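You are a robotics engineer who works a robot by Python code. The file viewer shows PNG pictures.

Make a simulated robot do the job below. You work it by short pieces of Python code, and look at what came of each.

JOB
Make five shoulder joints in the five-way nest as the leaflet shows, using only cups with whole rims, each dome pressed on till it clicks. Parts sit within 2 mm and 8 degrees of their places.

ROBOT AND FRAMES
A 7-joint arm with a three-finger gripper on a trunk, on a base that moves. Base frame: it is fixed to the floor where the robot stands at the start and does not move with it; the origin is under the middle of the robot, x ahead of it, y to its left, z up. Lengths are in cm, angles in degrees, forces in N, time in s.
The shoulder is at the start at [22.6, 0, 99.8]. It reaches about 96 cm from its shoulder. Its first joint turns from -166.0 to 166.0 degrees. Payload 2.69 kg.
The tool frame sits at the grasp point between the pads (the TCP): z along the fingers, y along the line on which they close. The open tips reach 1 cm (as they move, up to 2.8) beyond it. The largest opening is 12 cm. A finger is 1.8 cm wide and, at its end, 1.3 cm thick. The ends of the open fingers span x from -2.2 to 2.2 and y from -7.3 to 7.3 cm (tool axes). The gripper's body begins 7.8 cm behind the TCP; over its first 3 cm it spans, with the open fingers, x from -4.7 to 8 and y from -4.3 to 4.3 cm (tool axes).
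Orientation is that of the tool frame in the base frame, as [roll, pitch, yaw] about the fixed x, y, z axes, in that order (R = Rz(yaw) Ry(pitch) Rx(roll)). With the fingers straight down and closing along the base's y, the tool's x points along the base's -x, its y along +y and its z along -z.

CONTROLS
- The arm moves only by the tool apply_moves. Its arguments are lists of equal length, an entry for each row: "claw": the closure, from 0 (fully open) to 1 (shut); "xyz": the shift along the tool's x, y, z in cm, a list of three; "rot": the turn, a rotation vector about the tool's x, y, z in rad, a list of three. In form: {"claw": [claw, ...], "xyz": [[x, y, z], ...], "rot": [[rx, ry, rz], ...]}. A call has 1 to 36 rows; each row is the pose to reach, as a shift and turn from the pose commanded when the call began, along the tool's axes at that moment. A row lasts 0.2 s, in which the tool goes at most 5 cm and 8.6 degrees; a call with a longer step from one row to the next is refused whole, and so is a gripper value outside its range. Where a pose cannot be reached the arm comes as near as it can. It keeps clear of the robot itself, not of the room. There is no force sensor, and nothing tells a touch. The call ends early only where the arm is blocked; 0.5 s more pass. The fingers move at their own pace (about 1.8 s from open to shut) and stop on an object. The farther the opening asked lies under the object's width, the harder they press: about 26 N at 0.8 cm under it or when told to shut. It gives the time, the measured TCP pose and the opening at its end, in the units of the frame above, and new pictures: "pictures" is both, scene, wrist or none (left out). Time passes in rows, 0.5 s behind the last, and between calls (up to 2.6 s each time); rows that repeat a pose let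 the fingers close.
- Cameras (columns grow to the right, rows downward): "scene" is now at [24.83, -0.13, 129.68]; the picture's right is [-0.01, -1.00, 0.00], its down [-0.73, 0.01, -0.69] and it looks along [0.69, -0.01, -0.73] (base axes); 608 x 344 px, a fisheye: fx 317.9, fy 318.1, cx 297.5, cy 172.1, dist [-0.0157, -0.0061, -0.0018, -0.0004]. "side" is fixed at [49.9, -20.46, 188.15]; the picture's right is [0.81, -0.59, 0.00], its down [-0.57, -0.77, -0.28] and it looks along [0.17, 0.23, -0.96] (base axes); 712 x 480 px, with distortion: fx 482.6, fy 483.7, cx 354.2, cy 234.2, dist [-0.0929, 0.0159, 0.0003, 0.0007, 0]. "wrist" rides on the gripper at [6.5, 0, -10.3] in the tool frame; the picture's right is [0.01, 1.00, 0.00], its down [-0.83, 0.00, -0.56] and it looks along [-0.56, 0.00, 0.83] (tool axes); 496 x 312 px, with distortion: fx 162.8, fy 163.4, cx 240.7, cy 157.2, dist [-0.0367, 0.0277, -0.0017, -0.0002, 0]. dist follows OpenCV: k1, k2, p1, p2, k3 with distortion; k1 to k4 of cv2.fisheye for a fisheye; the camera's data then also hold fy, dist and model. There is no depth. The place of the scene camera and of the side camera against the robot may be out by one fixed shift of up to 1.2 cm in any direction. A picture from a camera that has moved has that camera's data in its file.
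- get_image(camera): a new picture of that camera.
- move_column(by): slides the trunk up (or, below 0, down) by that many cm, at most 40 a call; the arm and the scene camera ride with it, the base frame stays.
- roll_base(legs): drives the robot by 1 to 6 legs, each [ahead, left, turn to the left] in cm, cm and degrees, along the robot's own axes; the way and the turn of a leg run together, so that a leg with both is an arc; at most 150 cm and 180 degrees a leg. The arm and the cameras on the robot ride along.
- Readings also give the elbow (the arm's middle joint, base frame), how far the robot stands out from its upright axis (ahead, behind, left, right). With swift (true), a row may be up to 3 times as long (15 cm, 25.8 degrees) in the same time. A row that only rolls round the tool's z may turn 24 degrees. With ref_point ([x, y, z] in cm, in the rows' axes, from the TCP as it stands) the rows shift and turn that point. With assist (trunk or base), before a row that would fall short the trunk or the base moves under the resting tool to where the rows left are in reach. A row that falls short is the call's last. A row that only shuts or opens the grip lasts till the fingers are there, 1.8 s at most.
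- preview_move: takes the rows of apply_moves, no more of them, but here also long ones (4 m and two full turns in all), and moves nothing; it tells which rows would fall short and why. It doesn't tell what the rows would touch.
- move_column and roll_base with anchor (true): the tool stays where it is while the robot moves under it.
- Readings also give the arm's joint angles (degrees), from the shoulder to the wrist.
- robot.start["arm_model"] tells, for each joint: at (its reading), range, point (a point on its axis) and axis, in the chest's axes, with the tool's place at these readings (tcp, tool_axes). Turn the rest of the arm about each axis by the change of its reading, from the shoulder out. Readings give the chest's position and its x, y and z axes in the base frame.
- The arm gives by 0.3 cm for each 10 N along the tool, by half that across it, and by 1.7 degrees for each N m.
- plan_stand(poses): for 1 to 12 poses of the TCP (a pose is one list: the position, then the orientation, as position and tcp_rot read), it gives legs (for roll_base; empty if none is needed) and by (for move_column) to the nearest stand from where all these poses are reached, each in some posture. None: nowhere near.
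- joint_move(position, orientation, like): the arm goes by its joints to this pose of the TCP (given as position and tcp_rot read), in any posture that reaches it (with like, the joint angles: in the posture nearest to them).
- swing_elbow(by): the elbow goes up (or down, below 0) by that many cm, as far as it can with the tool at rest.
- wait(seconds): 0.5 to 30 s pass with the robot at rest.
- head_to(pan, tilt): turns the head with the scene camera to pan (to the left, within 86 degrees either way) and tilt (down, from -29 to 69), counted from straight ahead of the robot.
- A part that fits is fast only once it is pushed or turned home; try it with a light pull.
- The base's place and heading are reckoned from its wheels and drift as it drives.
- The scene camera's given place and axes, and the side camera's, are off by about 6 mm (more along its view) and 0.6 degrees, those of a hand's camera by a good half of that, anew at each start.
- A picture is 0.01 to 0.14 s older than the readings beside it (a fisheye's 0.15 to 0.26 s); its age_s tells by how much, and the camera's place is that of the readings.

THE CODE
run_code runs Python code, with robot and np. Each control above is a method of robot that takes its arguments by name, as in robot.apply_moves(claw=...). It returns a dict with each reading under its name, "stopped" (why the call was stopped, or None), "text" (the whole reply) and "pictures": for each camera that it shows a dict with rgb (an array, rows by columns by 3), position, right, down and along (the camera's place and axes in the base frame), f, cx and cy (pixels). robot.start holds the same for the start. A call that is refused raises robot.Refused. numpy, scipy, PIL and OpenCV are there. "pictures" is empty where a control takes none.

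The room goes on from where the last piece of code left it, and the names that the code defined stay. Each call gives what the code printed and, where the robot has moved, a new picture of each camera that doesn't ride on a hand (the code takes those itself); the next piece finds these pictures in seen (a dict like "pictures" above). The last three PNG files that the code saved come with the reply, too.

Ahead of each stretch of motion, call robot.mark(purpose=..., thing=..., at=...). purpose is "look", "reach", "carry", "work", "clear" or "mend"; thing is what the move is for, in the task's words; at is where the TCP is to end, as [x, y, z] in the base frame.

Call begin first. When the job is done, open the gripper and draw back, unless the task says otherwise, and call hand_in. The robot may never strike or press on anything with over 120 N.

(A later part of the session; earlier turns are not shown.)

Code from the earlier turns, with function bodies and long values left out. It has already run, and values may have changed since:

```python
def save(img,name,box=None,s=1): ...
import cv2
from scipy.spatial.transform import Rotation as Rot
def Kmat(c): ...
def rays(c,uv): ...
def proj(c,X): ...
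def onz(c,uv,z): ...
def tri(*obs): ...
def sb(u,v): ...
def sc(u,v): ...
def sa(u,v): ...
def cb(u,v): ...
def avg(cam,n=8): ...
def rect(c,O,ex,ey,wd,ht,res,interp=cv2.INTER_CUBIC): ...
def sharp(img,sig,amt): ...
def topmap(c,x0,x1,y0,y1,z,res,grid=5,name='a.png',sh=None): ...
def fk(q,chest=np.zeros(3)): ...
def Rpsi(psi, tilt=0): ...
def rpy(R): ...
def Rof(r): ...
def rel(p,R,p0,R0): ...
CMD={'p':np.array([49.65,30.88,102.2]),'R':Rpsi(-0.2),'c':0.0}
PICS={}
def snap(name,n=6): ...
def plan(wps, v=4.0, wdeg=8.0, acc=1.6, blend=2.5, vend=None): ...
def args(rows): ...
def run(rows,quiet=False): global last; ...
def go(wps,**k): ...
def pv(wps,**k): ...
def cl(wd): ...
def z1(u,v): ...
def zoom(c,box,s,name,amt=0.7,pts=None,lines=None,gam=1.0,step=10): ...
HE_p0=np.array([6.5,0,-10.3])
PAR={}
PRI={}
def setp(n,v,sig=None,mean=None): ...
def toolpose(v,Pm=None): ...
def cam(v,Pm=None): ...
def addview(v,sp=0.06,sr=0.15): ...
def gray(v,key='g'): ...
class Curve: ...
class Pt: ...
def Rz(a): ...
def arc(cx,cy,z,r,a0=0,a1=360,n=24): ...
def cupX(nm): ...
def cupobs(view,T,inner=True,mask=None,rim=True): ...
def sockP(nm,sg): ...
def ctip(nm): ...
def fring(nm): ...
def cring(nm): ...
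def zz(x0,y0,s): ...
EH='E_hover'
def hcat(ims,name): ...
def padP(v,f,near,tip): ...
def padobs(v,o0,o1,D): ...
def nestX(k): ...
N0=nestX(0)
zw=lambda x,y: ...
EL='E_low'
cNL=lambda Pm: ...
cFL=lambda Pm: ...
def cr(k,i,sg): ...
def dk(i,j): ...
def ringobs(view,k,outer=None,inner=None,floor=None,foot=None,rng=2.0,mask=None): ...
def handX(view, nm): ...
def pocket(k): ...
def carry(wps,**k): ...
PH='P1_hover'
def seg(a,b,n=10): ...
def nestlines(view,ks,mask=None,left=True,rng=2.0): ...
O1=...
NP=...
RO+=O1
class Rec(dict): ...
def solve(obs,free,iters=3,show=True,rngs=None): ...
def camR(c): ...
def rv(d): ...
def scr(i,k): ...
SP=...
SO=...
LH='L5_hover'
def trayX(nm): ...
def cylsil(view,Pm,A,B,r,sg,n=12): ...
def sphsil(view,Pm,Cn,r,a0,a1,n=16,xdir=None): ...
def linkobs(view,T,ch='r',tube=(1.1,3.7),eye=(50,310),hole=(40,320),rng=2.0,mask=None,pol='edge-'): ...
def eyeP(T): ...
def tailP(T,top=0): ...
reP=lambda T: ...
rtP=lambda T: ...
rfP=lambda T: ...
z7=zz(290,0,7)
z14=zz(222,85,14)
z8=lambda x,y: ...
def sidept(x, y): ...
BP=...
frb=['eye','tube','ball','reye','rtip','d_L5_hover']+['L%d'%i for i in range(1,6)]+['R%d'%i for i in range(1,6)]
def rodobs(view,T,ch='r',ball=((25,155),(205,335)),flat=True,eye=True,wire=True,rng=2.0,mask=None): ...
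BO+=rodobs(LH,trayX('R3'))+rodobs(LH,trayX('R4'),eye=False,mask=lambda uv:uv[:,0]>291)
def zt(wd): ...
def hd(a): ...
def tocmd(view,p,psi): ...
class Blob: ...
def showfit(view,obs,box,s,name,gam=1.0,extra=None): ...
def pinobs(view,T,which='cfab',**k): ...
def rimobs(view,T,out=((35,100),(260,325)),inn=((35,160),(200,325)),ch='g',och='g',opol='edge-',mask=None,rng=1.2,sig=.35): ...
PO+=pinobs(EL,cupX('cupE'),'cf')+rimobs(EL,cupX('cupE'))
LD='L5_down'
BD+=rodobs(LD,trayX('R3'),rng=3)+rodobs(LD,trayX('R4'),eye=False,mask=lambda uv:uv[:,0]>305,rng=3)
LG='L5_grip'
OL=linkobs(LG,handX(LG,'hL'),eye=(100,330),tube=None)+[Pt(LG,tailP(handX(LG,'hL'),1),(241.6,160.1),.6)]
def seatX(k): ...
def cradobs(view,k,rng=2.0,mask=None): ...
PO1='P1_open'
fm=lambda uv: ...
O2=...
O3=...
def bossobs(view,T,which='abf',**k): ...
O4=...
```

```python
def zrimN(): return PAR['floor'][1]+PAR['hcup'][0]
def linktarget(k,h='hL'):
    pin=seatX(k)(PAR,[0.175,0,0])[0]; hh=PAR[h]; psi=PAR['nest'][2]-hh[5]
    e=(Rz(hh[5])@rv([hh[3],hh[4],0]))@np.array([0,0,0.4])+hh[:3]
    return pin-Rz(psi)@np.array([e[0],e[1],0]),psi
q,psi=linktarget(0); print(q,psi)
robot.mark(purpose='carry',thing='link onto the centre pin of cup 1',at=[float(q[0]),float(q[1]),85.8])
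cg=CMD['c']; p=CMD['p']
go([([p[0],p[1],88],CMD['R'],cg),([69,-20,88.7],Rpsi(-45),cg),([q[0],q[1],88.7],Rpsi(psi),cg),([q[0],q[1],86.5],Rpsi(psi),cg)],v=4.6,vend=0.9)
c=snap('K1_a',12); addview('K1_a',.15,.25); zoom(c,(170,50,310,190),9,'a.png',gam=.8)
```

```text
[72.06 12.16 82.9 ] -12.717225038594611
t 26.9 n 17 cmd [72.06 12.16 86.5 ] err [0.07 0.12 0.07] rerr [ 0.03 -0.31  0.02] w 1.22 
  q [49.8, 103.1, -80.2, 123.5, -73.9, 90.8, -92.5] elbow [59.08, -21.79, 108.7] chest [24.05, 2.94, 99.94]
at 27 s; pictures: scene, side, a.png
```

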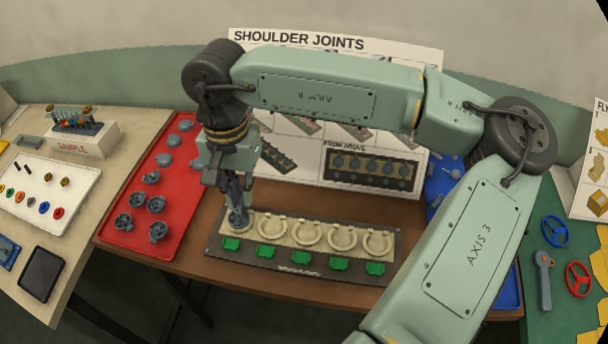

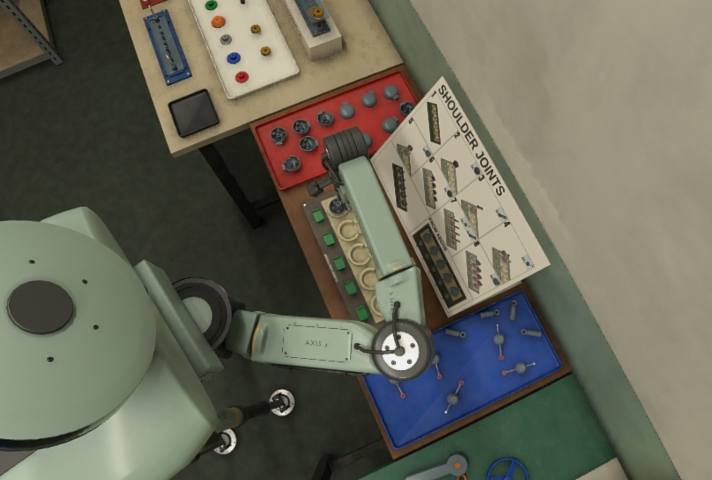

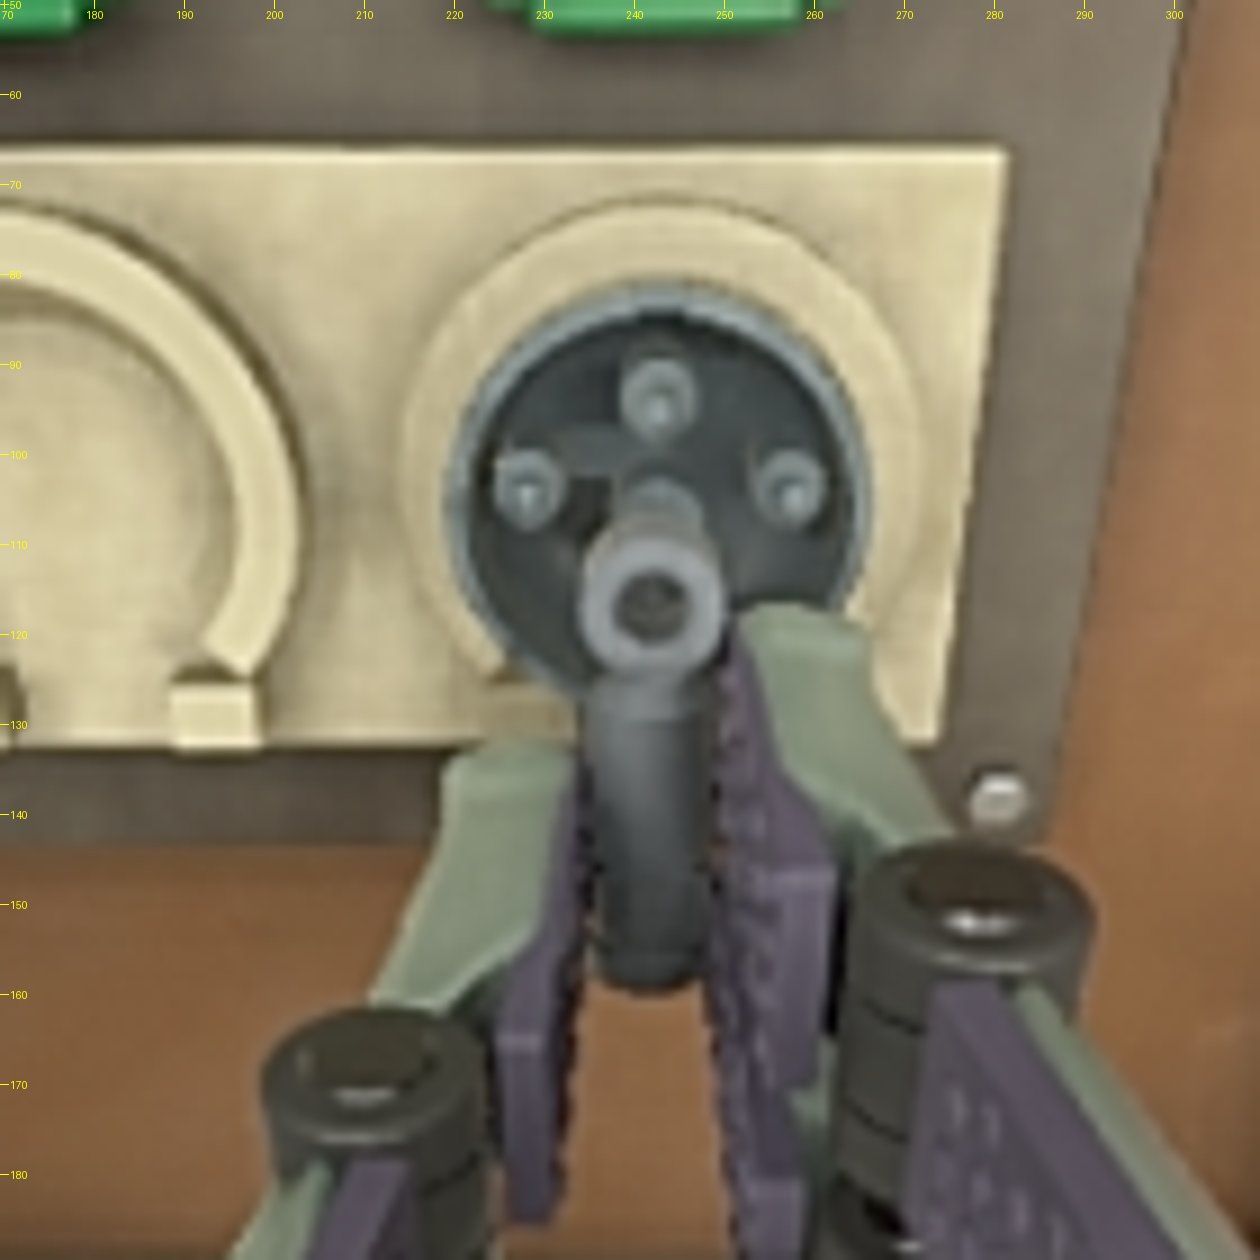

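```python
import itertools
STATE={'cup':{0},'link':set(),'rod':set(),'dome':set()}
def box(x,y,z): return np.array(list(itertools.product(x,y,z)),float)
def hullmask(c,sets,dil=1):
    M=np.zeros(c['rgb'].shape[:2],np.uint8)
    for X in sets:
        Xc=(X-c['position'])@camR(c).T
        if (Xc[:,2]<0.5).any() or np.abs(Xc[:,:2]/Xc[:,2:]).max()>2.6: continue
        cv2.fillConvexPoly(M,cv2.convexHull(np.round(proj(c,X)).astype(np.int32)),1)
    return cv2.dilate(M,np.ones((2*dil+1,2*dil+1),np.uint8))
def fingersets(view):
    p,R=toolpose(view); wd=PICS[view]['width']; h=wd/2+.05; z=zt(wd); S=[]
    for xs,sg in(((-.95,.95),-1),((.35,2.25),1),((-2.25,-.35),1)):
        S.append(np.r_[box(xs,[sg*h,sg*(h+1.55)],[z]),box(xs,[sg*h,sg*(h+2.0)],[z-4.9])]@R.T+p)
        S.append(np.r_[box((xs[0]-.1,xs[1]+.1),[sg*(h+.3),sg*(h+2.7)],[z-4.0,z-6.2]),box(xs,[sg*1.6,sg*4.6],[-8.0])]@R.T+p)
    return S
def partsets(skipcup=False):
    S=[]
    for k in STATE['cup']:
        if not skipcup: S.append(seatX(k)(PAR,np.r_[arc(0,0,0,2.05),arc(0,0,-.9,1.9)]))
    for k in STATE['link']: S.append(seatX(k)(PAR,box([-.5,4.1],[-.65,.65],[-.55,.55])))
    for k in STATE['rod']: S+=[seatX(k)(PAR,np.r_[arc(-5,0,0,1.25),arc(-5,0,.7,1.05),arc(-5,0,1.05,.7),arc(-5,0,-.7,1.05)]),seatX(k)(PAR,box([-8.4,-.6],[-.2,.2],[-.2,.2]))]
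    for k in STATE['dome']: S.append(seatX(k)(PAR,np.r_[arc(0,0,0,2.05),arc(0,0,.9,1.85),arc(0,0,1.6,1.1),box([2.8],[-.85,.85],[0,.9])]))
    return S
def maskfn(view,sets,dil=1):
    c=cam(view); M=hullmask(c,sets,dil); M[254:]=1
    def f(uv):
        u=np.clip(np.round(uv[:,0]).astype(int),0,M.shape[1]-1); v=np.clip(np.round(uv[:,1]).astype(int),0,M.shape[0]-1); return M[v,u]==0
    return f
def nestobs(view,held=(),rng=2.0):
    m=maskfn(view,fingersets(view)+partsets()+list(held)); c=cam(view); O=[]; zf=lambda Pm:Pm['floor'][1]
    cn=Rz(PAR['nest'][2]).T@(c['position']-np.r_[PAR['nest'][:2],0]); pit=PAR['pitch'][0]
    ins=lambda Pm:N0(Pm,[0,cn[1] if -25<cn[1]<0 else -12,zf(Pm)])
    y0=min(2.9,cn[1]+16); y1=max(-4*pit-2.9,cn[1]-16)
    O.append(Curve(view,lambda Pm:N0(Pm,seg([Pm['cream'][0],y0,zf(Pm)],[Pm['cream'][0],y1,zf(Pm)],40)),'edge-','y',rng,thr=12,ref=ins,mask=m))
    if abs(cn[1]-3.2)<17: O.append(Curve(view,lambda Pm:N0(Pm,seg([-2.7,Pm['cream'][2],zf(Pm)],[2.7,Pm['cream'][2],zf(Pm)],14)),'edge-','y',rng,thr=12,ref=ins,mask=m))
    if abs(cn[1]+28.2)<17: O.append(Curve(view,lambda Pm:nestX(4)(Pm,seg([-2.7,-Pm['cream'][2],zf(Pm)],[2.7,-Pm['cream'][2],zf(Pm)],14)),'edge-','y',rng,thr=12,ref=ins,mask=m))
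    for k in range(5):
        d=cn[:2]-[0,-k*pit]
        if abs(d[1])>16: continue
        a=np.degrees(np.arctan2(d[1],d[0]))%360; T=nestX(k)
        if k<4: O.append(Curve(view,lambda Pm,T=T:T(Pm,seg([Pm['cream'][1],-2.6,zf(Pm)],[Pm['cream'][1],-3.6,zf(Pm)],5)),'edge-','y',rng,thr=12,ref=ins,mask=m))
        if np.hypot(*d)>7:
            o=(max(48,a-55),min(312,a+55))
            if o[1]-o[0]>25: O+=ringobs(view,k,outer=o,rng=rng,mask=m)
        if k not in STATE['cup']: O+=ringobs(view,k,inner=(60,300),rng=rng,mask=m)
        O+=cradobs(view,k,rng=rng,mask=m)
    return O
def seatobs(view,k,held=(),pins='cfab',boss='abf'):
    S=fingersets(view)+partsets(True)+list(held); m=maskfn(view,S); T=seatX(k); c=cam(view)
    O=rimobs(view,T,out=None,ch='b',mask=m)+bossobs(view,T,boss,mask=m)
    d=Rz(PAR['nest'][2]).T@(c['position']-T(PAR,[0,0,0])[0]); a=np.degrees(np.arctan2(d[1],d[0]))%360
    for lo,hi in((35,160),(200,325)):
        an=np.linspace(lo,hi,26); an=an[np.abs((an-a+180)%360-180)>65]
        if len(an)>3: O.append(Curve(view,lambda Pm,an=np.radians(an):T(Pm,np.c_[Pm['rimio'][0]*np.cos(an),Pm['rimio'][0]*np.sin(an),0*an]),'edge+','yb',1.2,thr=4,ref=lambda Pm:T(Pm,[0,0,0]),mask=m,sig=.5))
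    O+=[o for o in pinobs(view,T,pins) if m(proj(c,o.fn(PAR)))[0]]
    return O
def heldlink(view,h='hL'): return [handX(view,h)(PAR,box([-.65,3.9],[-.63,.63],[0.2,1.1]))]
def showfit(view,obs,box,s,name,gam=1.0,extra=None):
    c=cam(view); pts=[]; L=[]
    for o in obs:
        if o.view!=view: continue
        uv=proj(c,o.fn(PAR))
        if isinstance(o,Curve):
            g=getattr(o,'good',np.ones(len(uv),bool))
            for kk,grp in itertools.groupby(range(len(uv)),key=lambda i:g[i]):
                ii=list(grp)
                if kk and len(ii)>1: L.append(uv[ii])
        else: pts+=list(uv)
    if extra: L+=[proj(c,e) for e in extra]
    return zoom(c,box,s,name,pts=pts,lines=L,gam=gam)
v='K1_a'
ON=nestobs(v,heldlink(v),rng=2.5); OS=seatobs(v,0,heldlink(v))
solve(ON+OS,['d_'+v],show=False)
solve(ON+OS+O2+O3+O4,['d_'+v,'d_P1_open','seat0','hcup','pins'][:4])
def heldlinkobs(v,h='hL'): return linkobs(v,handX(v,h),ch='b',eye=(60,330),tube=None,rng=1.3)
OL2=heldlinkobs(v); solve(OL2+[Pt(v,tailP(handX(v,'hL'),1),(241.6,160.0),.6)],['hL'])
def linkoff(v,k,h='hL'):
    e=handX(v,h)(PAR,[0,0,.25])[0]; pin=seatX(k)(PAR,[.175,0,.53])[0]; d=pin-e
    print('pin - eye (base)',np.round(d,3),' nest axes',np.round(Rz(PAR['nest'][2]).T@d,3)); return d
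dl=linkoff(v,0)
showfit(v,ON+OS+OL2,(130,10,300,150),8,'a.png',gam=.8)
```

```text
rms 0.73 n 712
   d_K1_a [0.031, -0.082, 0.125, -0.105, -0.438, 0.008] +- [0.01, 0.01, 0.02, 0.07, 0.1, 0.03]
   d_P1_open [-0.001, -0.057, -0.021, -0.072, -0.34, -0.17] +- [0.01, 0.0, 0.01, 0.04, 0.08, 0.02]
   seat0 [-0.033, -0.036, -0.003, 0.365, 0.003, -0.321] +- [0.01, 0.0, 0.02, 0.39, 0.45, 0.38]
   hcup [1.637] +- [0.03]
rms 0.86 n 29
   hL [-2.479, -0.017, -2.888, 1.223, 0.514, 0.531] +- [0.02, 0.06, 0.04, 4.22, 1.04, 0.83]
pin - eye (base) [-0.05  0.07 -0.51]  nest axes [-0.07  0.06 -0.51]
at 27 s; pictures: a.png
```

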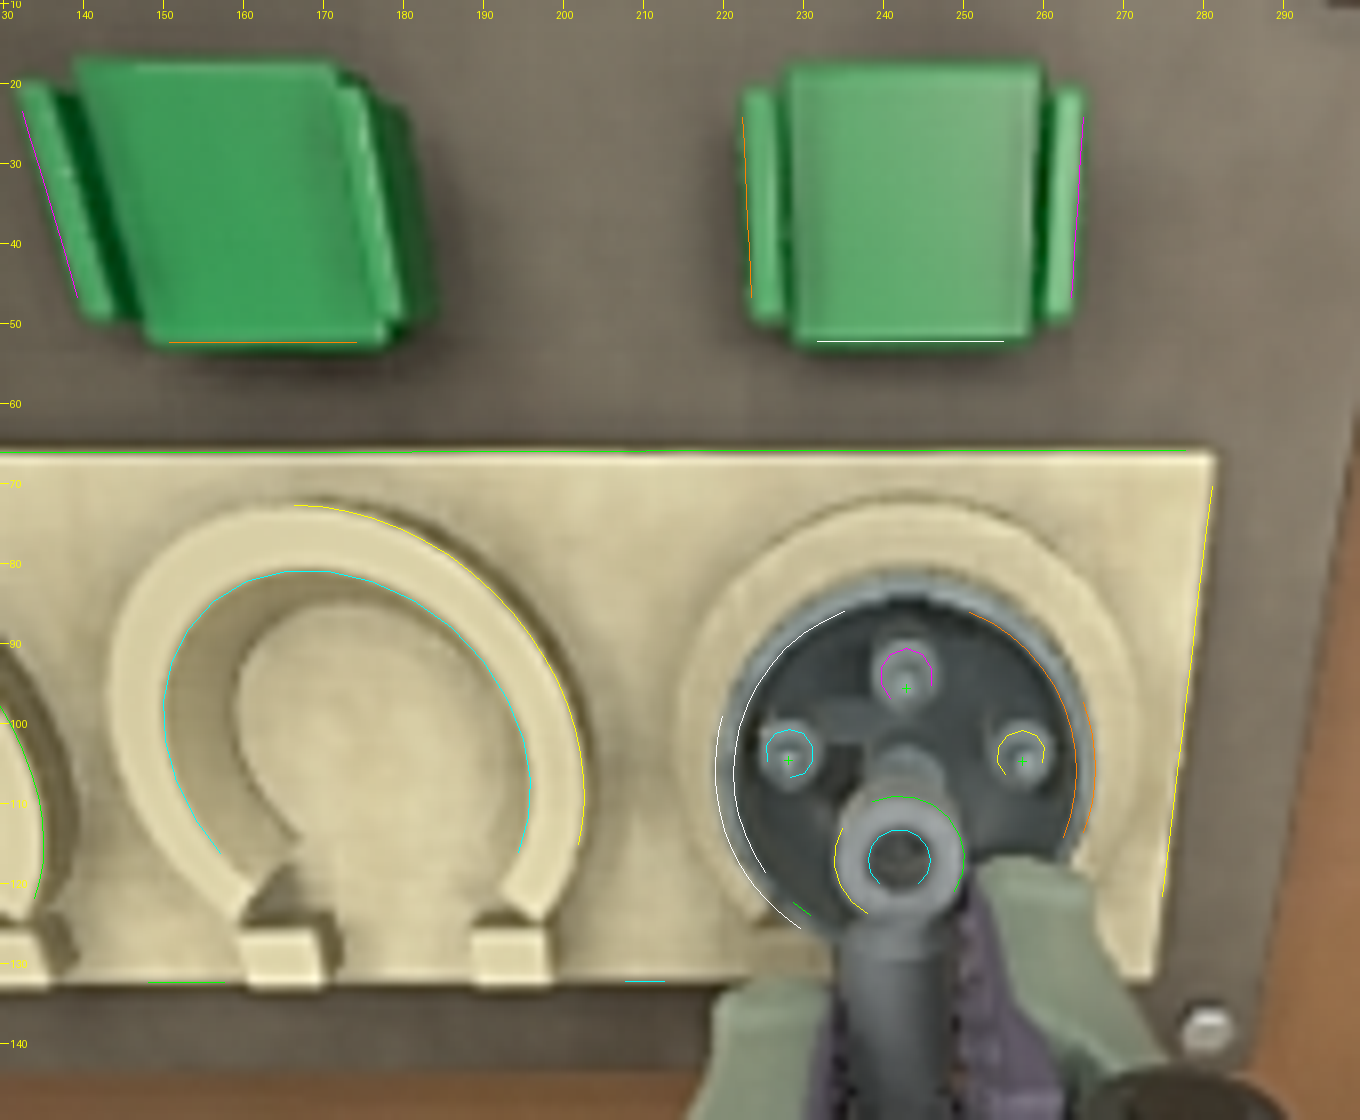

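```python
def step(d,claw=None,n=2,dpsi=0,hold=0):
    p=CMD['p'].copy(); c=CMD['c'] if claw is None else claw; R=CMD['R'].copy()
    rows=[(p+np.asarray(d)*(i+1)/n,Rz(dpsi*(i+1)/n)@R,c) for i in range(n)]
    return run(rows+[rows[-1]]*hold)
def fkdev(c):
    p,R,_=fk(c['q'],np.array([24.1,2.97,c['chest'][2]])); return np.r_[p-c['cmd_p'],np.degrees(Rot.from_matrix(R@c['cmd_R'].T).as_rotvec())]
def snapnext(v,prev,n=10):
    c=snap(v,n); d=PAR['d_'+prev]+fkdev(c)-fkdev(PICS[prev]); setp('d_'+v,d,[.08]*3+[.12]*3); return c
step([-0.05,0.07,-0.38])
v='K1_b'; snapnext(v,'K1_a'); print('pred',PAR['d_'+v])
ON=nestobs(v,heldlink(v)); OS=seatobs(v,0,heldlink(v)); solve(ON+OS,['d_'+v])
OL2=heldlinkobs(v); solve(OL2,['hL']); dl=linkoff(v,0)
showfit(v,ON+OS+OL2,(200,60,290,150),10,'a.png',gam=.8)
```

```text
t 27.6 n 2 cmd [72.01 12.23 86.12] err [-0.09 -0.   -0.09] rerr [-0.04 -0.2  -0.08] w 1.22 
  q [49.8, 102.9, -80.7, 123.8, -74.4, 90.4, -92.3] elbow [59.09, -21.53, 108.37] chest [24.05, 2.94, 99.93]
pred [ 0.04 -0.13  0.09 -0.09 -0.5  -0.02]
rms 0.63 n 285
   d_K1_b [0.007, -0.15, 0.045, -0.103, -0.521, -0.086] +- [0.01, 0.01, 0.01, 0.06, 0.08, 0.02]
rms 0.81 n 27
   hL [-2.472, -0.026, -2.888, 0.592, 0.266, 5.092] +- [0.03, 0.06, 0.04, 4.3, 1.42, 6.55]
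pin - eye (base) [ 0.01  0.08 -0.05]  nest axes [-0.    0.08 -0.05]
at 28 s; pictures: scene, side, a.png
```

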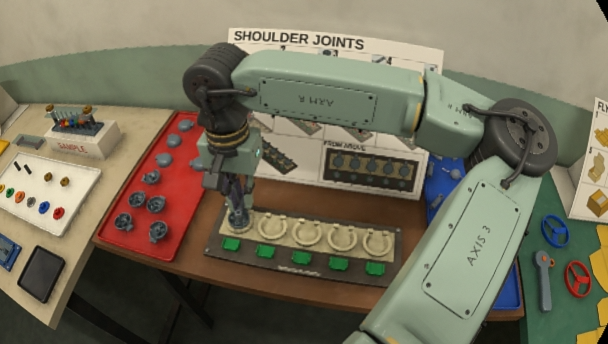

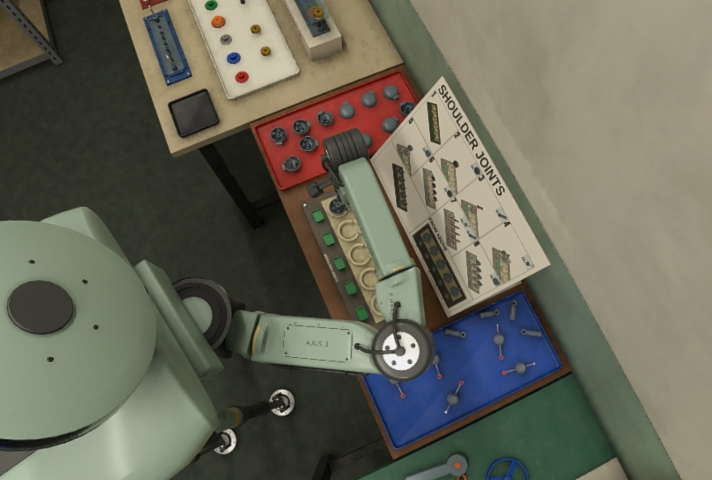

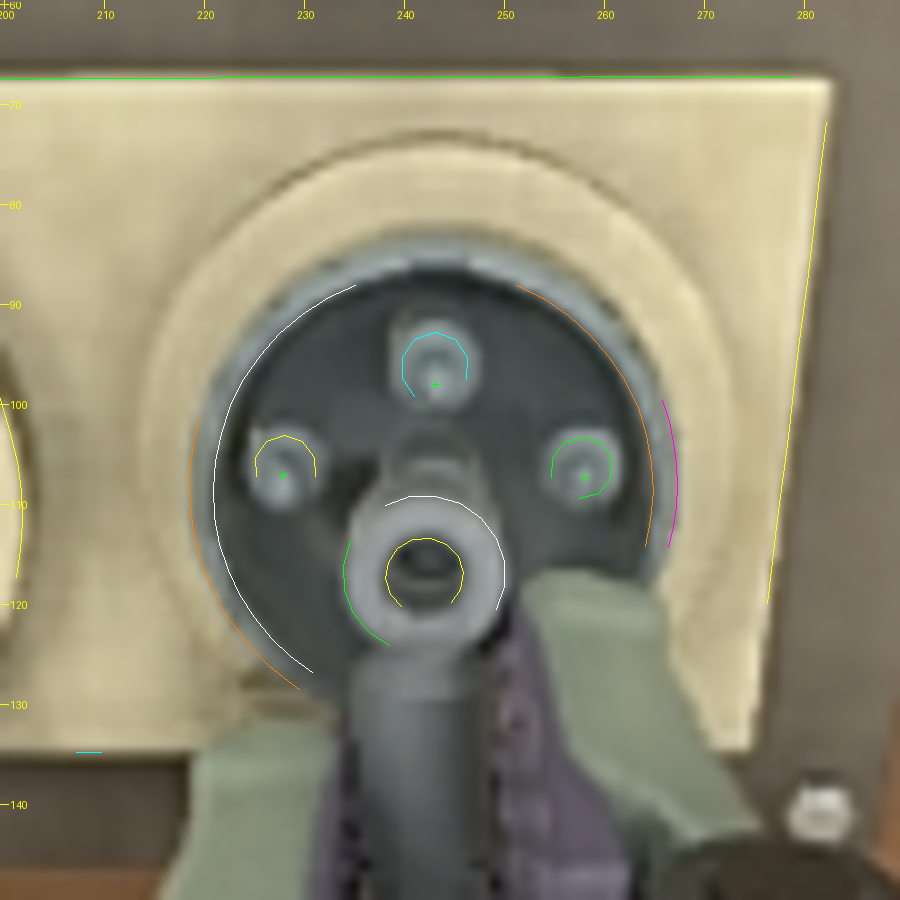

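```python
PAR['hL'][5]=0.55; PRI['hL']=(PAR['hL'].copy(),np.array([.3,.3,.03,3,1,.5]))
p=CMD['p'].copy();R=CMD['R'];cg=CMD['c']; d=np.array([0.02,0.11,0])
run([(p+d,R,cg),(p+d+[0,0,-.12],R,cg),(p+d+[0,0,-.25],R,cg),(p+d+[0,0,-.36],R,cg)])
v='K1_c'; snapnext(v,'K1_b'); print('pred',PAR['d_'+v])
ON=nestobs(v,heldlink(v)); OS=seatobs(v,0,heldlink(v)); solve(ON+OS,['d_'+v])
OL2=heldlinkobs(v); solve(OL2,['hL']); dl=linkoff(v,0); print('tips over rim',toolpose(v)[0][2]-zt(1.22)-zrimN())
hcat([showfit(v,ON+OS+OL2,(205,70,280,170),9,None,gam=.8),zoom(PICS[v],(205,70,280,170),9,None,gam=.8)],'a.png')
```

```text
t 28.8 n 4 cmd [72.03 12.34 85.76] err [-0.06  0.04  0.1 ] rerr [-0.07 -0.29 -0.08] w 1.22 
  q [49.6, 102.7, -81.2, 123.9, -74.9, 90.1, -92.1] elbow [59.49, -21.43, 108.41] chest [24.05, 2.93, 99.93]
pred [ 0.02 -0.16  0.03 -0.13 -0.57 -0.1 ]
rms 0.82 n 277
   d_K1_c [0.022, -0.133, 0.058, -0.124, -0.658, -0.074] +- [0.01, 0.0, 0.01, 0.06, 0.07, 0.02]
rms 1.07 n 27
   hL [-2.484, -0.023, -2.885, 0.671, 0.313, 0.565] +- [0.02, 0.04, 0.03, 2.58, 0.97, 0.5]
pin - eye (base) [-0.02 -0.06  0.3 ]  nest axes [-0.01 -0.06  0.3 ]
tips over rim 0.09921338273557012
at 29 s; pictures: scene, side, a.png
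```

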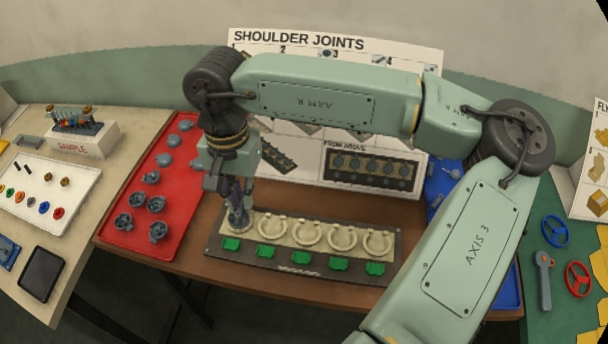

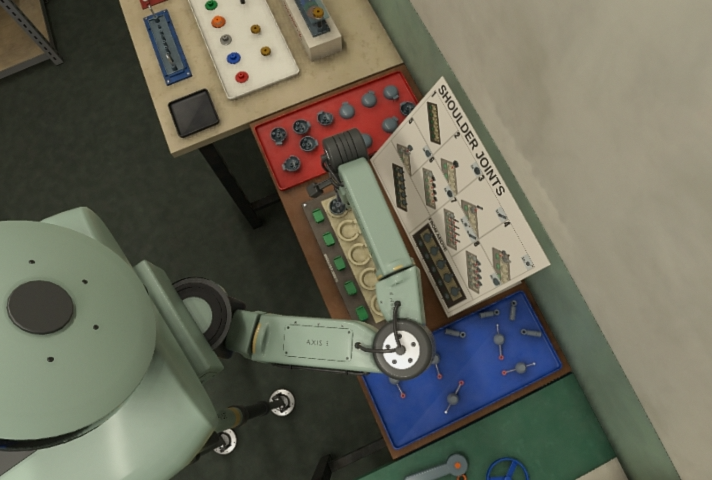

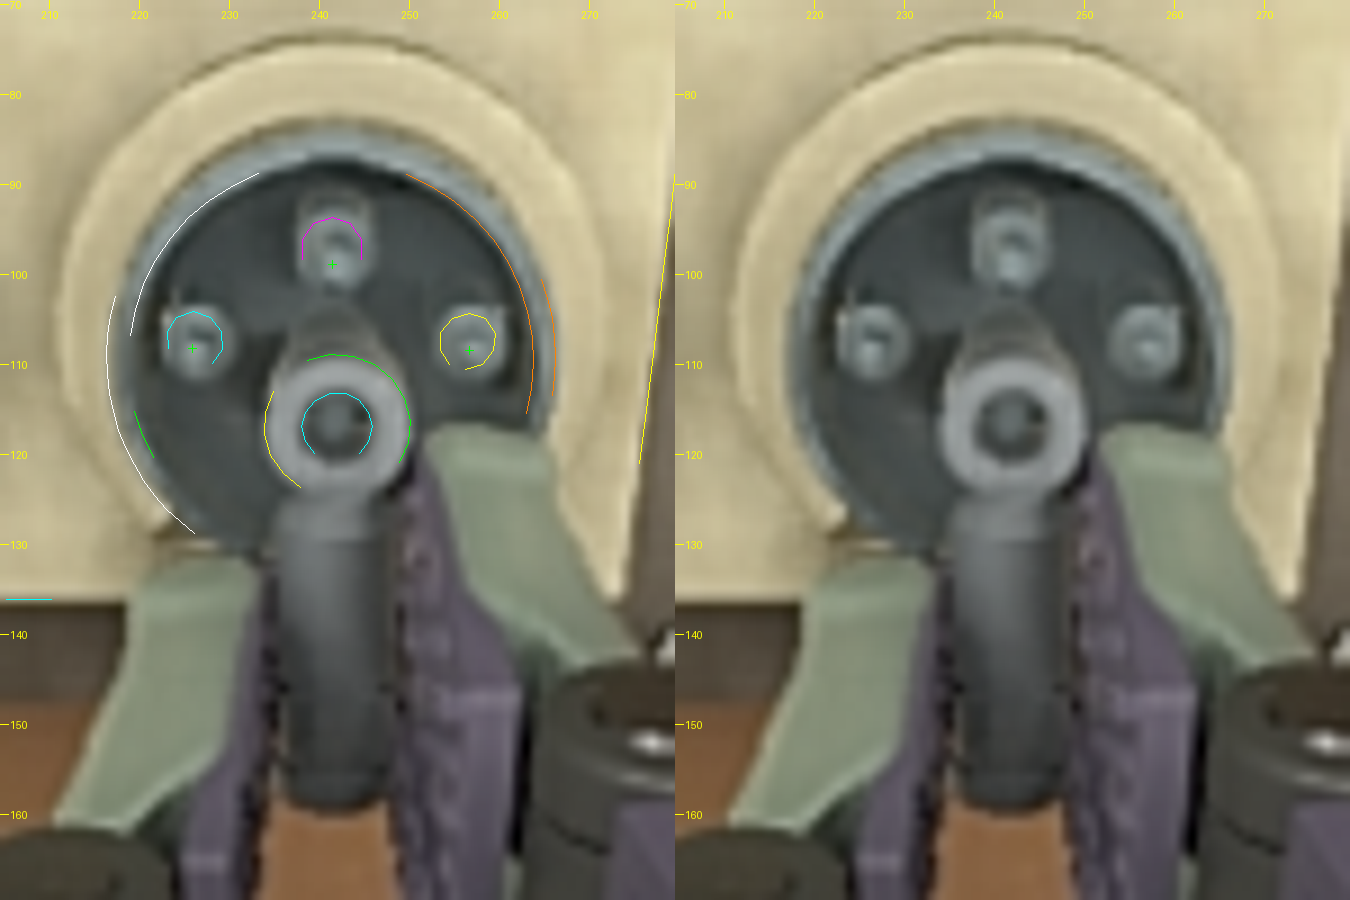

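```python
p=CMD['p']+[0,-0.02,-0.04];R=CMD['R']
run([(p,R,CMD['c']),(p,R,cl(1.75))])
v='K1_d'; snapnext(v,'K1_c')
ON=nestobs(v,heldlink(v)); OS=seatobs(v,0,heldlink(v)); solve(ON+OS,['d_'+v])
def seatlinkX(k):
    def T(Pm,X):
        h=Pm['sl%d'%k]; return seatX(k)(Pm,(np.atleast_2d(X)-[0,0,.55])@(Rz(h[5])@rv([h[3],h[4],0])).T+h[:3]+[.175,0,0])
    return T
for k in range(5): setp('sl%d'%k,np.zeros(6),[.1,.1,.3,6,4,6])
T=seatlinkX(0)
ex=[T(PAR,arc(0,0,.87,.627)),T(PAR,arc(0,0,.87,.3)),T(PAR,np.c_[np.full(12,3.866),.55*np.cos(np.linspace(0,np.pi,12)),.55+.55*np.sin(np.linspace(0,np.pi,12))])]
hcat([showfit(v,ON+OS,(205,70,280,170),9,None,gam=.8,extra=ex),zoom(PICS[v],(205,70,280,170),9,None,gam=.8)],'a.png')
```

```text
t 29.5 n 2 cmd [72.03 12.32 85.72] err [-0.06  0.07  0.14] rerr [-0.07 -0.29 -0.08] w 1.72 
  q [49.5, 102.7, -81.2, 123.9, -74.9, 90.1, -92.1] elbow [59.49, -21.43, 108.41] chest [24.05, 2.94, 99.93]
rms 0.92 n 282
   d_K1_d [0.009, -0.101, 0.11, -0.116, -0.716, -0.036] +- [0.01, 0.0, 0.01, 0.06, 0.07, 0.02]
at 30 s; pictures: scene, side, a.png
```

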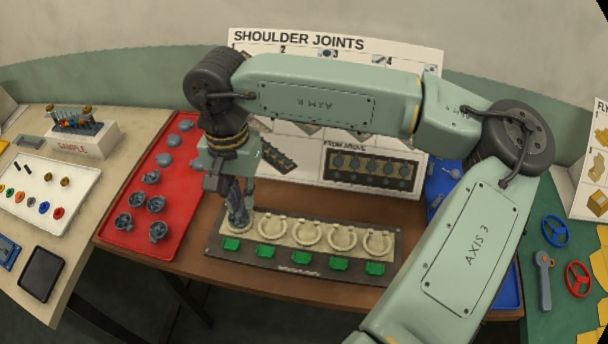

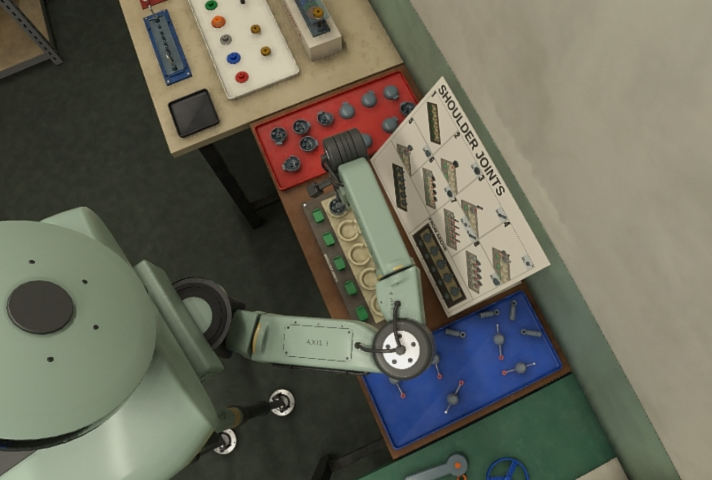

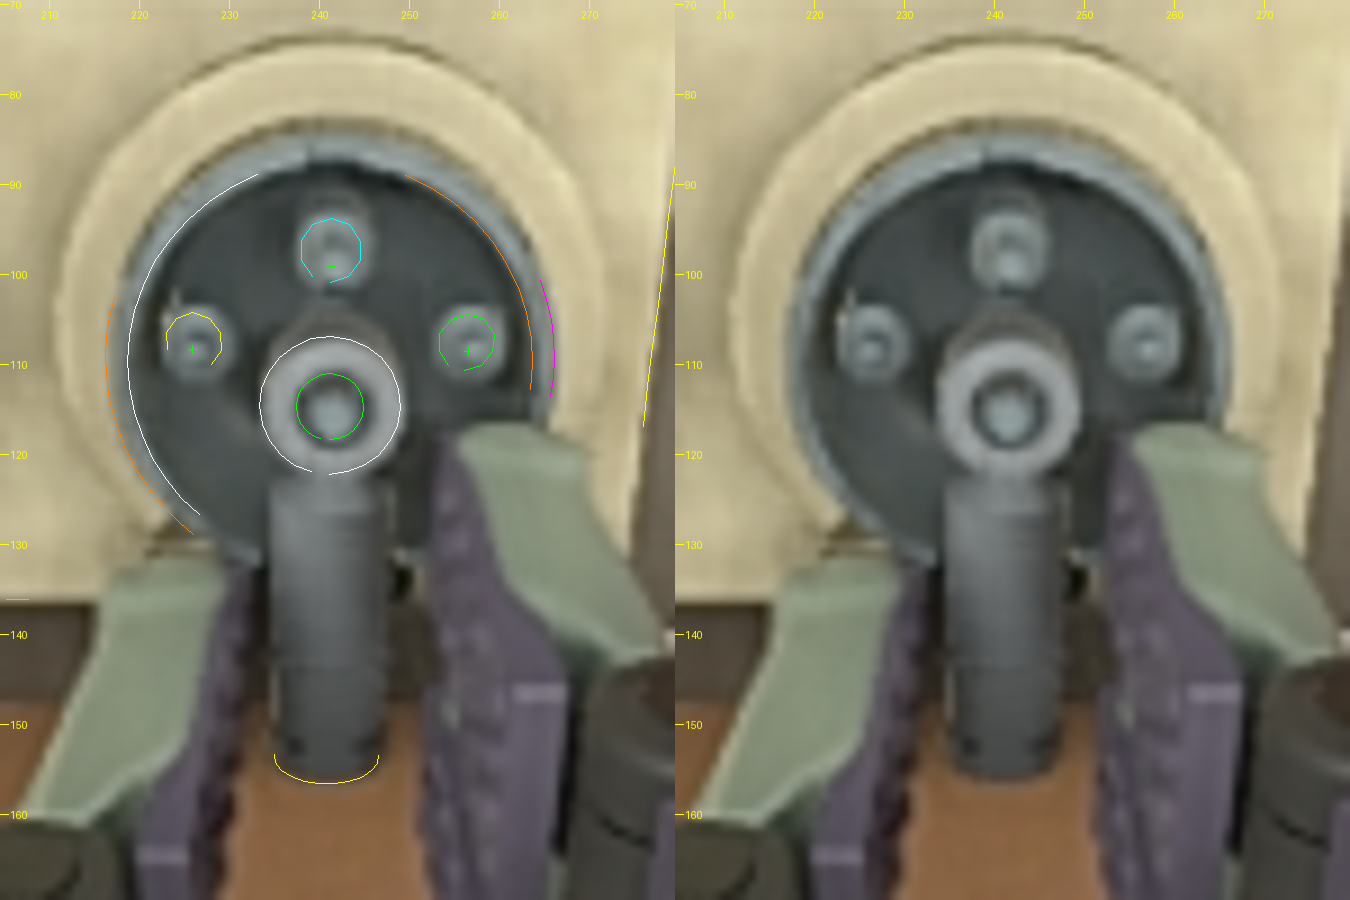

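```python
STATE['link'].add(0)
robot.mark(purpose='clear',thing='link in cup 1',at=[72.03,12.32,89])
r3=PAR['R3']; p=CMD['p'].copy()
tg=np.array([r3[0]-.09,r3[1]+.2,86.0])
robot.mark(purpose='reach',thing='ball rod',at=[float(tg[0]),float(tg[1]),83.7])
wps=[([p[0],p[1],88.8],CMD['R'],cl(1.75)),([66,-14,89.3],Rpsi(-90),cl(3.0)),([tg[0],tg[1],88.3],Rpsi(r3[2]-180),cl(3.8)),(tg,Rpsi(r3[2]-180),cl(3.8))]
pv(wps,v=4.6,wdeg=8.3)
go(wps,v=4.6,wdeg=8.3)
v='R3_h'; c=snap(v,12); addview(v,.2,.25); save(c['rgb'],'a.png',None,3)
```

```text
22 every row is in reach
t 34.3 n 22 cmd [ 63.96 -36.54  86.  ] err [ 0.01 -0.04 -0.02] rerr [0.32 0.02 0.13] w 3.67 
  q [105.1, 105.9, -88.6, 102.3, -73.9, 88.1, -25.9] elbow [28.46, -31.23, 109.72] chest [24.13, 3.03, 99.75]
at 34 s; pictures: scene, side, a.png
```

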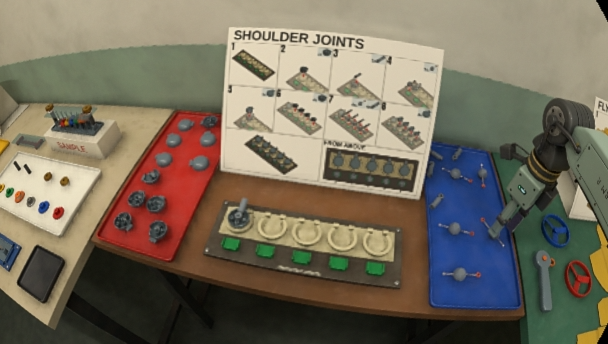

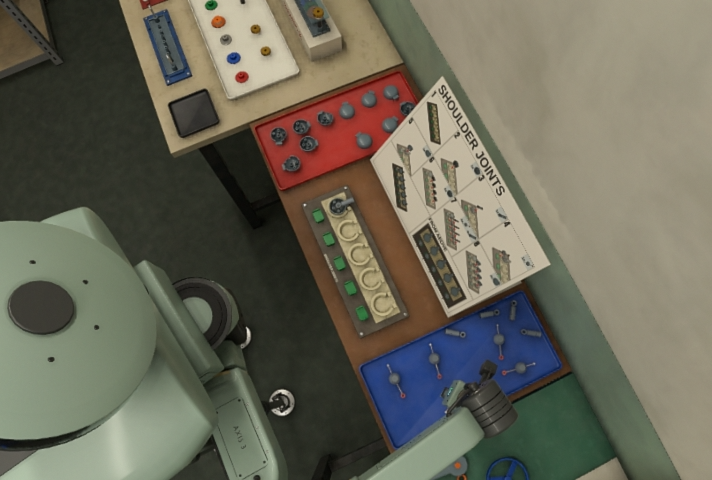

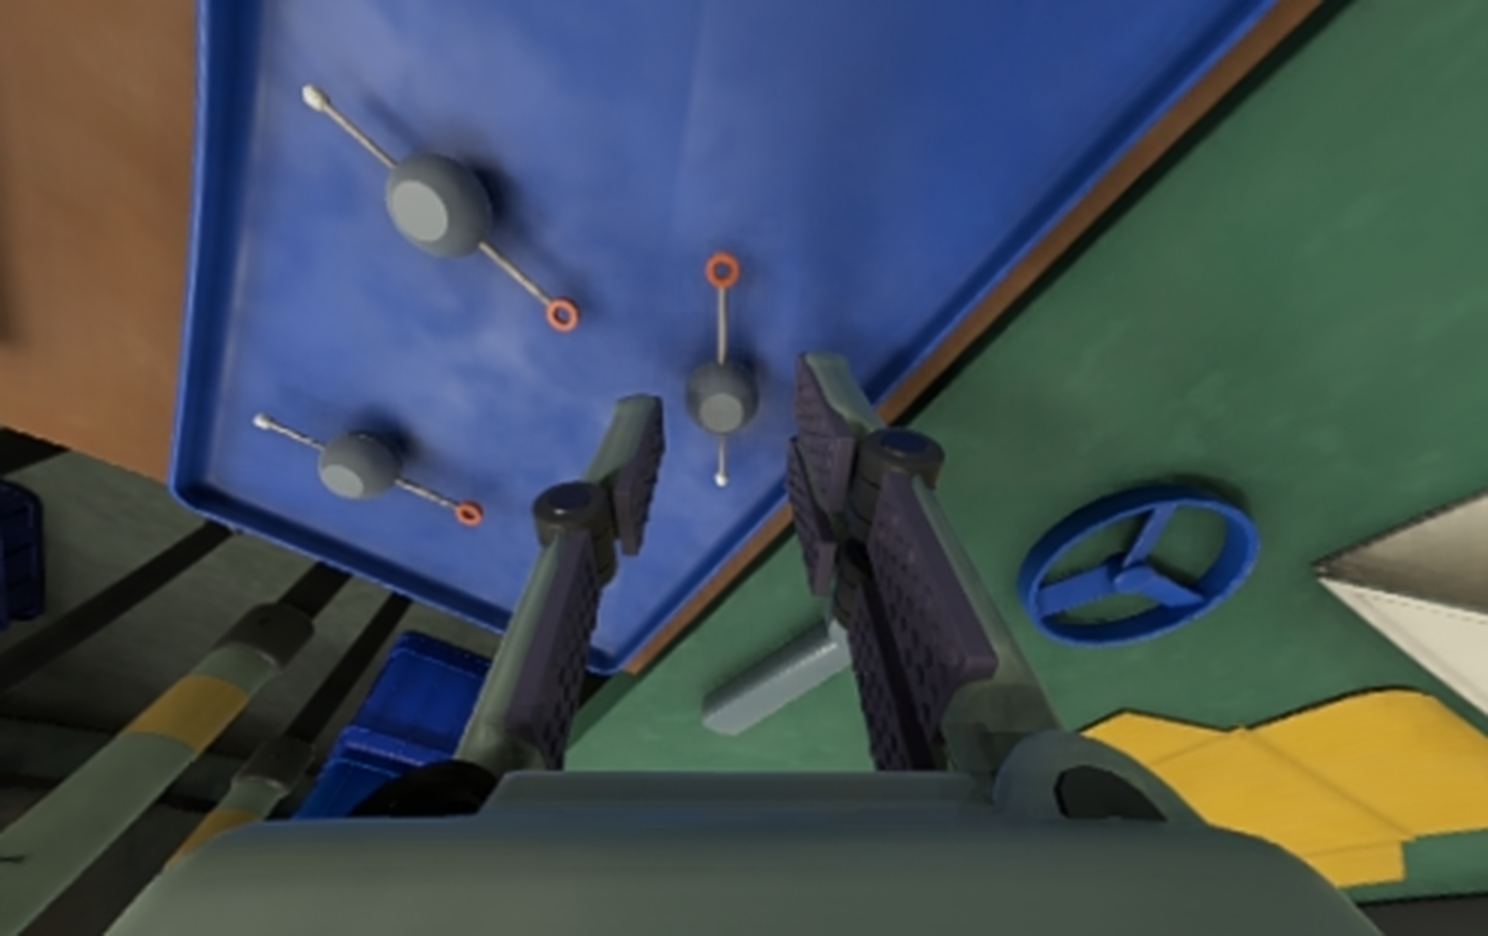

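```python
v='R3_h'
setp('flat',[1.0],.2)
rfP=lambda T:(lambda Pm:T(Pm,[0,0,Pm['ball'][1]+Pm['flat'][0]]))
def rodobs(view,T,ch='r',ball=((25,155),(205,335)),flat=True,eye=True,wire=True,rng=2.0,mask=None,tip=True,bpol='edge-',ech='r',erng=1.5):
    O=[]; cen=lambda Pm:T(Pm,[0,0,Pm['ball'][1]]); zc=lambda Pm:Pm['ball'][1]
    for a in ball or (): O.append(Curve(view,lambda Pm,a=a:sphsil(view,Pm,cen(Pm)[0],Pm['ball'][0],*a,xdir=np.diff(T(Pm,[[0,0,0],[1,0,0]]),axis=0)[0]),bpol,ch,rng,thr=3,ref=cen,sig=.6,mask=mask))
    if flat: O.append(Curve(view,lambda Pm:T(Pm,arc(0,0,zc(Pm)+Pm['flat'][0],Pm['ball'][2],n=20)),'edge-','y',rng,thr=2.5,ref=rfP(T),mask=mask))
    if eye: O.append(Curve(view,lambda Pm:T(Pm,arc(Pm['reye'][0],0,zc(Pm)+Pm['reye'][3],Pm['reye'][1],-150,150,16)),'ridge',ech,erng,thr=3,mask=mask))
    if wire: O.append(Curve(view,lambda Pm:T(Pm,seg([1.8,0,zc(Pm)],[3.2,0,zc(Pm)],8)),'ridge','r',rng,thr=4,mask=mask))
    if tip:
        O.append(Curve(view,lambda Pm:T(Pm,seg([-2.7,0,zc(Pm)],[-2.0,0,zc(Pm)],5)),'ridge','r',rng,thr=4,mask=mask))
        O.append(Blob(view,lambda Pm:T(Pm,[Pm['rtip'][0],0,zc(Pm)]),'r',rng=2.2,sm=1.5,sig=.5))
    return O
reP=lambda T:(lambda Pm:T(Pm,[Pm['reye'][0],0,Pm['ball'][1]+Pm['reye'][3]])); rtP=lambda T:(lambda Pm:T(Pm,[Pm['rtip'][0],0,Pm['ball'][1]]))
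z3=zz(0,0,3)
P3=[]
for n,(e,t,f) in dict(R3=((722,270),(721,480),(720,412)),R2=((562,314),(314,96),(419,211)),R1=((468,513),(261,421),(343,482))).items():
    P3+=[Pt(v,reP(trayX(n)),z3(*e),.7),Pt(v,rtP(trayX(n)),z3(*t),.7),Pt(v,rfP(trayX(n)),z3(*f),.7)]
BP=[]
for n,(e,t) in dict(L1=((337,249),(286,366)),L2=((361,104),(446,196)),L3=((562,182),(651,92)),L4=((312,551),(218,636)),L5=((557,611),(672,555))).items():
    BP+=[Pt('S1',eyeP(trayX(n)),sidept(*e),.4),Pt('S1',tailP(trayX(n)),sidept(*t),.8)]
for n,(e,t) in dict(R1=((388,1151),(164,1111)),R2=((439,866),(228,781)),R3=((564,770),(653,979)),R4=((600,430),(410,306)),R5=((693,483),(776,270))).items():
    BP+=[Pt('S1',reP(trayX(n)),sidept(*e),.4),Pt('S1',rtP(trayX(n)),sidept(*t),.4)]
BP+=[Pt(LH,tailP(trayX('L1')),z7(617,350),.8),Pt(LH,tailP(trayX('L2')),z7(541,911)),Pt(LH,tailP(trayX('L3'),1),z7(374,1294),.8),Pt(LH,tailP(trayX('L5'),1),z14(271,786)),Pt(LH,reP(trayX('R5')),(254.9,153.7))]
solve(P3,['d_R3_h'],show=False)
BO=[]
for vv in (LH,LD):
    for n in ('L1','L2','L3','L5'): BO+=linkobs(vv,trayX(n))
    BO+=rodobs(vv,trayX('R3'))+rodobs(vv,trayX('R4'),eye=False,mask=lambda uv,vv=vv:uv[:,0]>(291 if vv==LH else 305))
BO+=linkobs(LH,trayX('L4'),tube=None)
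solve(BP+BO+P3,['d_R3_h','R1','R2'],show=False)
for n in('R1','R2','R3'): BO+=rodobs(v,trayX(n))
setp('d_L5_hover',PAR['d_L5_hover'],[.15,.15,.15,.2,.2,.2],mean=np.zeros(6))
frb2=frb+['flat','d_side','d_L5_down','d_R3_h']
solve(BP+BO+P3+SP+SO,frb2)
def trayedge(view,pts,z): return onz(cam(view),pts,z)
showfit(v,BO,(80,15,330,200),6,'a.png')
```

```text
rms 1.15 n 1169
   eye [0.626, 0.3, 0.865] +- [0.0, 0.0, 0.01]
   tube [0.551, 3.857] +- [0.0, 0.03]
   ball [1.17, 1.174, 0.669] +- [0.01, 0.05, 0.0]
   reye [3.908, 0.333, 0.95, 0.041] +- [0.02, 0.0, 0.4, 0.02]
   rtip [-3.172, 0.95] +- [0.02, 0.4]
   d_L5_hover [0.111, -0.255, -0.194, -0.133, 0.004, 0.005] +- [0.05, 0.06, 0.06, 0.13, 0.11, 0.09]
   L1 [83.928, -28.324, 154.789] +- [0.07, 0.06, 0.22]
   L2 [88.47, -29.121, -136.615] +- [0.08, 0.06, 0.29]
   L3 [86.01, -35.331, -44.175] +- [0.08, 0.07, 0.26]
   L4 [74.541, -27.546, 131.481] +- [0.05, 0.05, 2.55]
   L5 [72.706, -35.184, -63.479] +- [0.05, 0.06, 0.18]
   R1 [56.707, -26.017, -100.596] +- [0.05, 0.06, 0.33]
   R2 [66.242, -27.798, -112.225] +- [0.04, 0.05, 0.2]
   R3 [64.153, -36.796, 23.004] +- [0.04, 0.07, 0.11]
   R4 [80.302, -33.148, -123.427] +- [0.07, 0.06, 0.22]
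   R5 [80.173, -40.681, 158.91] +- [0.08, 0.1, 0.8]
   flat [1.043] +- [0.01]
   d_side [-0.572, -1.208, 0.411, 0.479, -0.347, 0.049] +- [0.58, 0.33, 0.27, 0.19, 0.32, 0.04]
   d_L5_down [0.139, -0.381, -0.315, -0.179, -0.102, 0.271] +- [0.05, 0.06, 0.05, 0.11, 0.09, 0.09]
   d_R3_h [0.156, -0.437, -0.242, -0.095, 0.243, 0.036] +- [0.05, 0.07, 0.07, 0.17, 0.18, 0.13]
at 34 s; pictures: a.png
```

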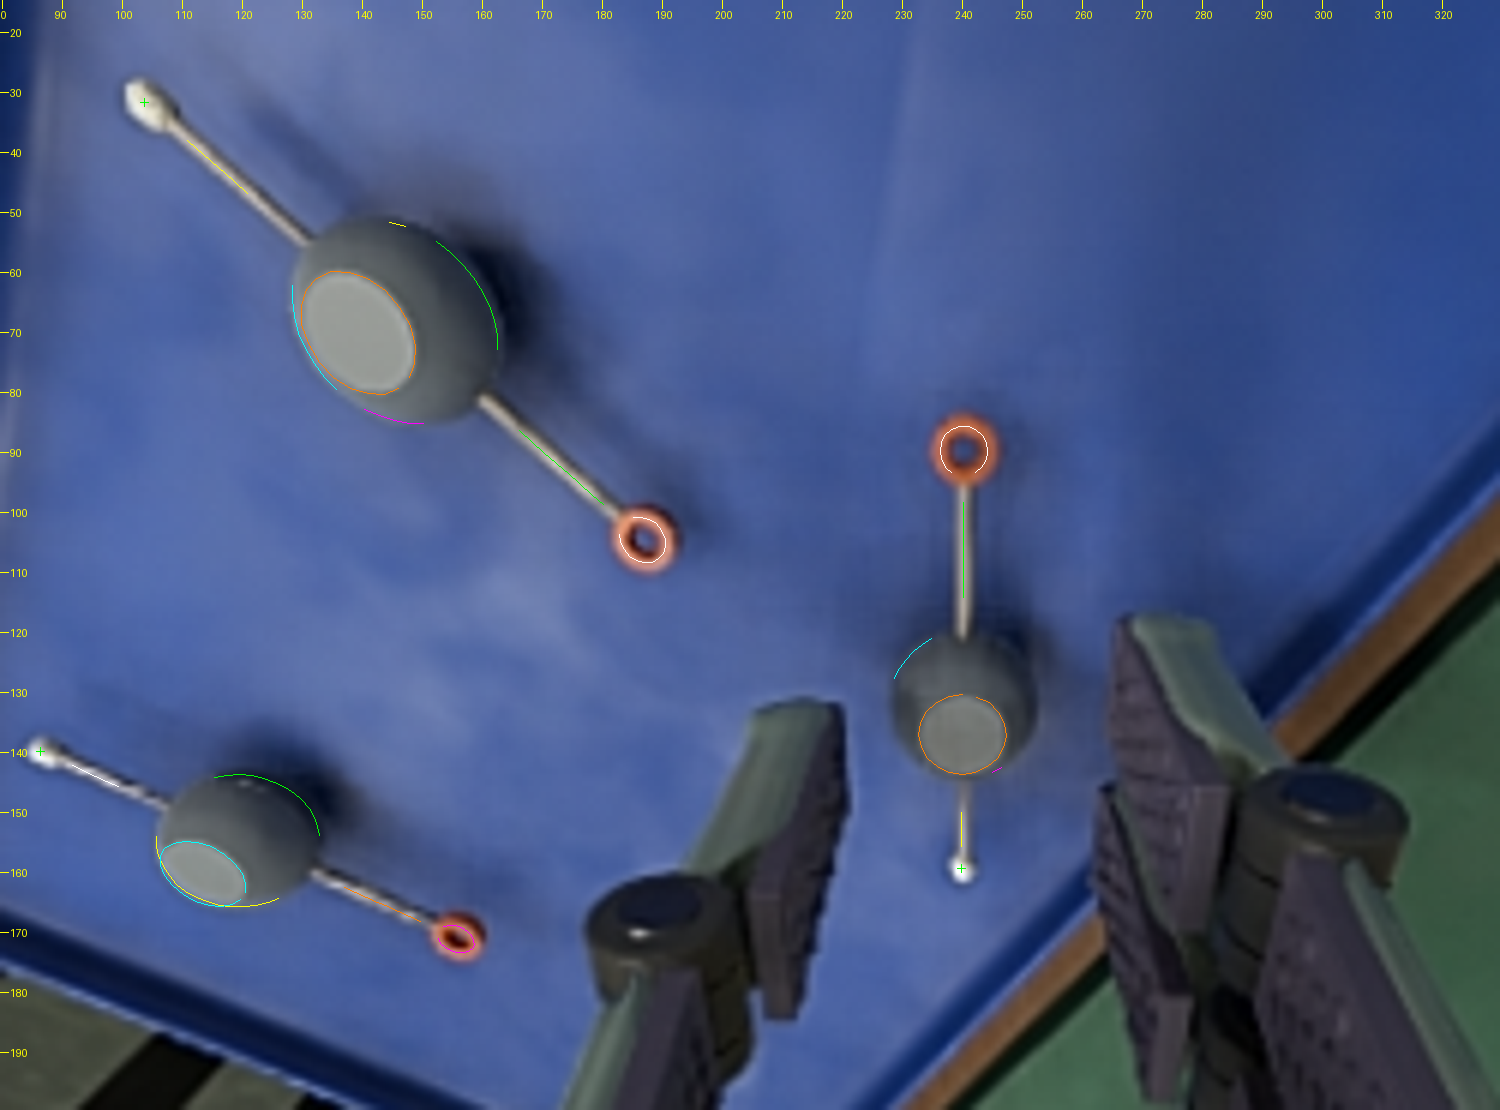

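```python
def tipquads(p,psi,wd,dz=0):
    R=Rpsi(psi); h=wd/2; z=zt(wd)+dz; Q=[]
    for xs,sg in(((-.9,.9),-1),((.4,2.2),1),((-2.2,-.4),1)):
        Q.append(np.array([[xs[0],sg*h,z],[xs[1],sg*h,z],[xs[1],sg*(h+1.45),z],[xs[0],sg*(h+1.45),z],[xs[0],sg*h,z]])@R.T+p)
    return Q
r3=PAR['R3']; g=np.r_[r3[:2],PAR['ztray'][0]+PAR['ball'][1]-0.55+2.84]
Q=tipquads(g,r3[2]-180,3.2)
# tray rim from two wrist views
zoom(cam('R3_h'),(230,60,400,230),6,'a.png',lines=[proj(cam('R3_h'),q) for q in Q],gam=.7)
zoom(cam(LH),(0,20,200,190),6,'b.png',lines=[proj(cam(LH),q) for q in Q],gam=.7)
```

```text
at 34 s; pictures: a.png, b.png
```

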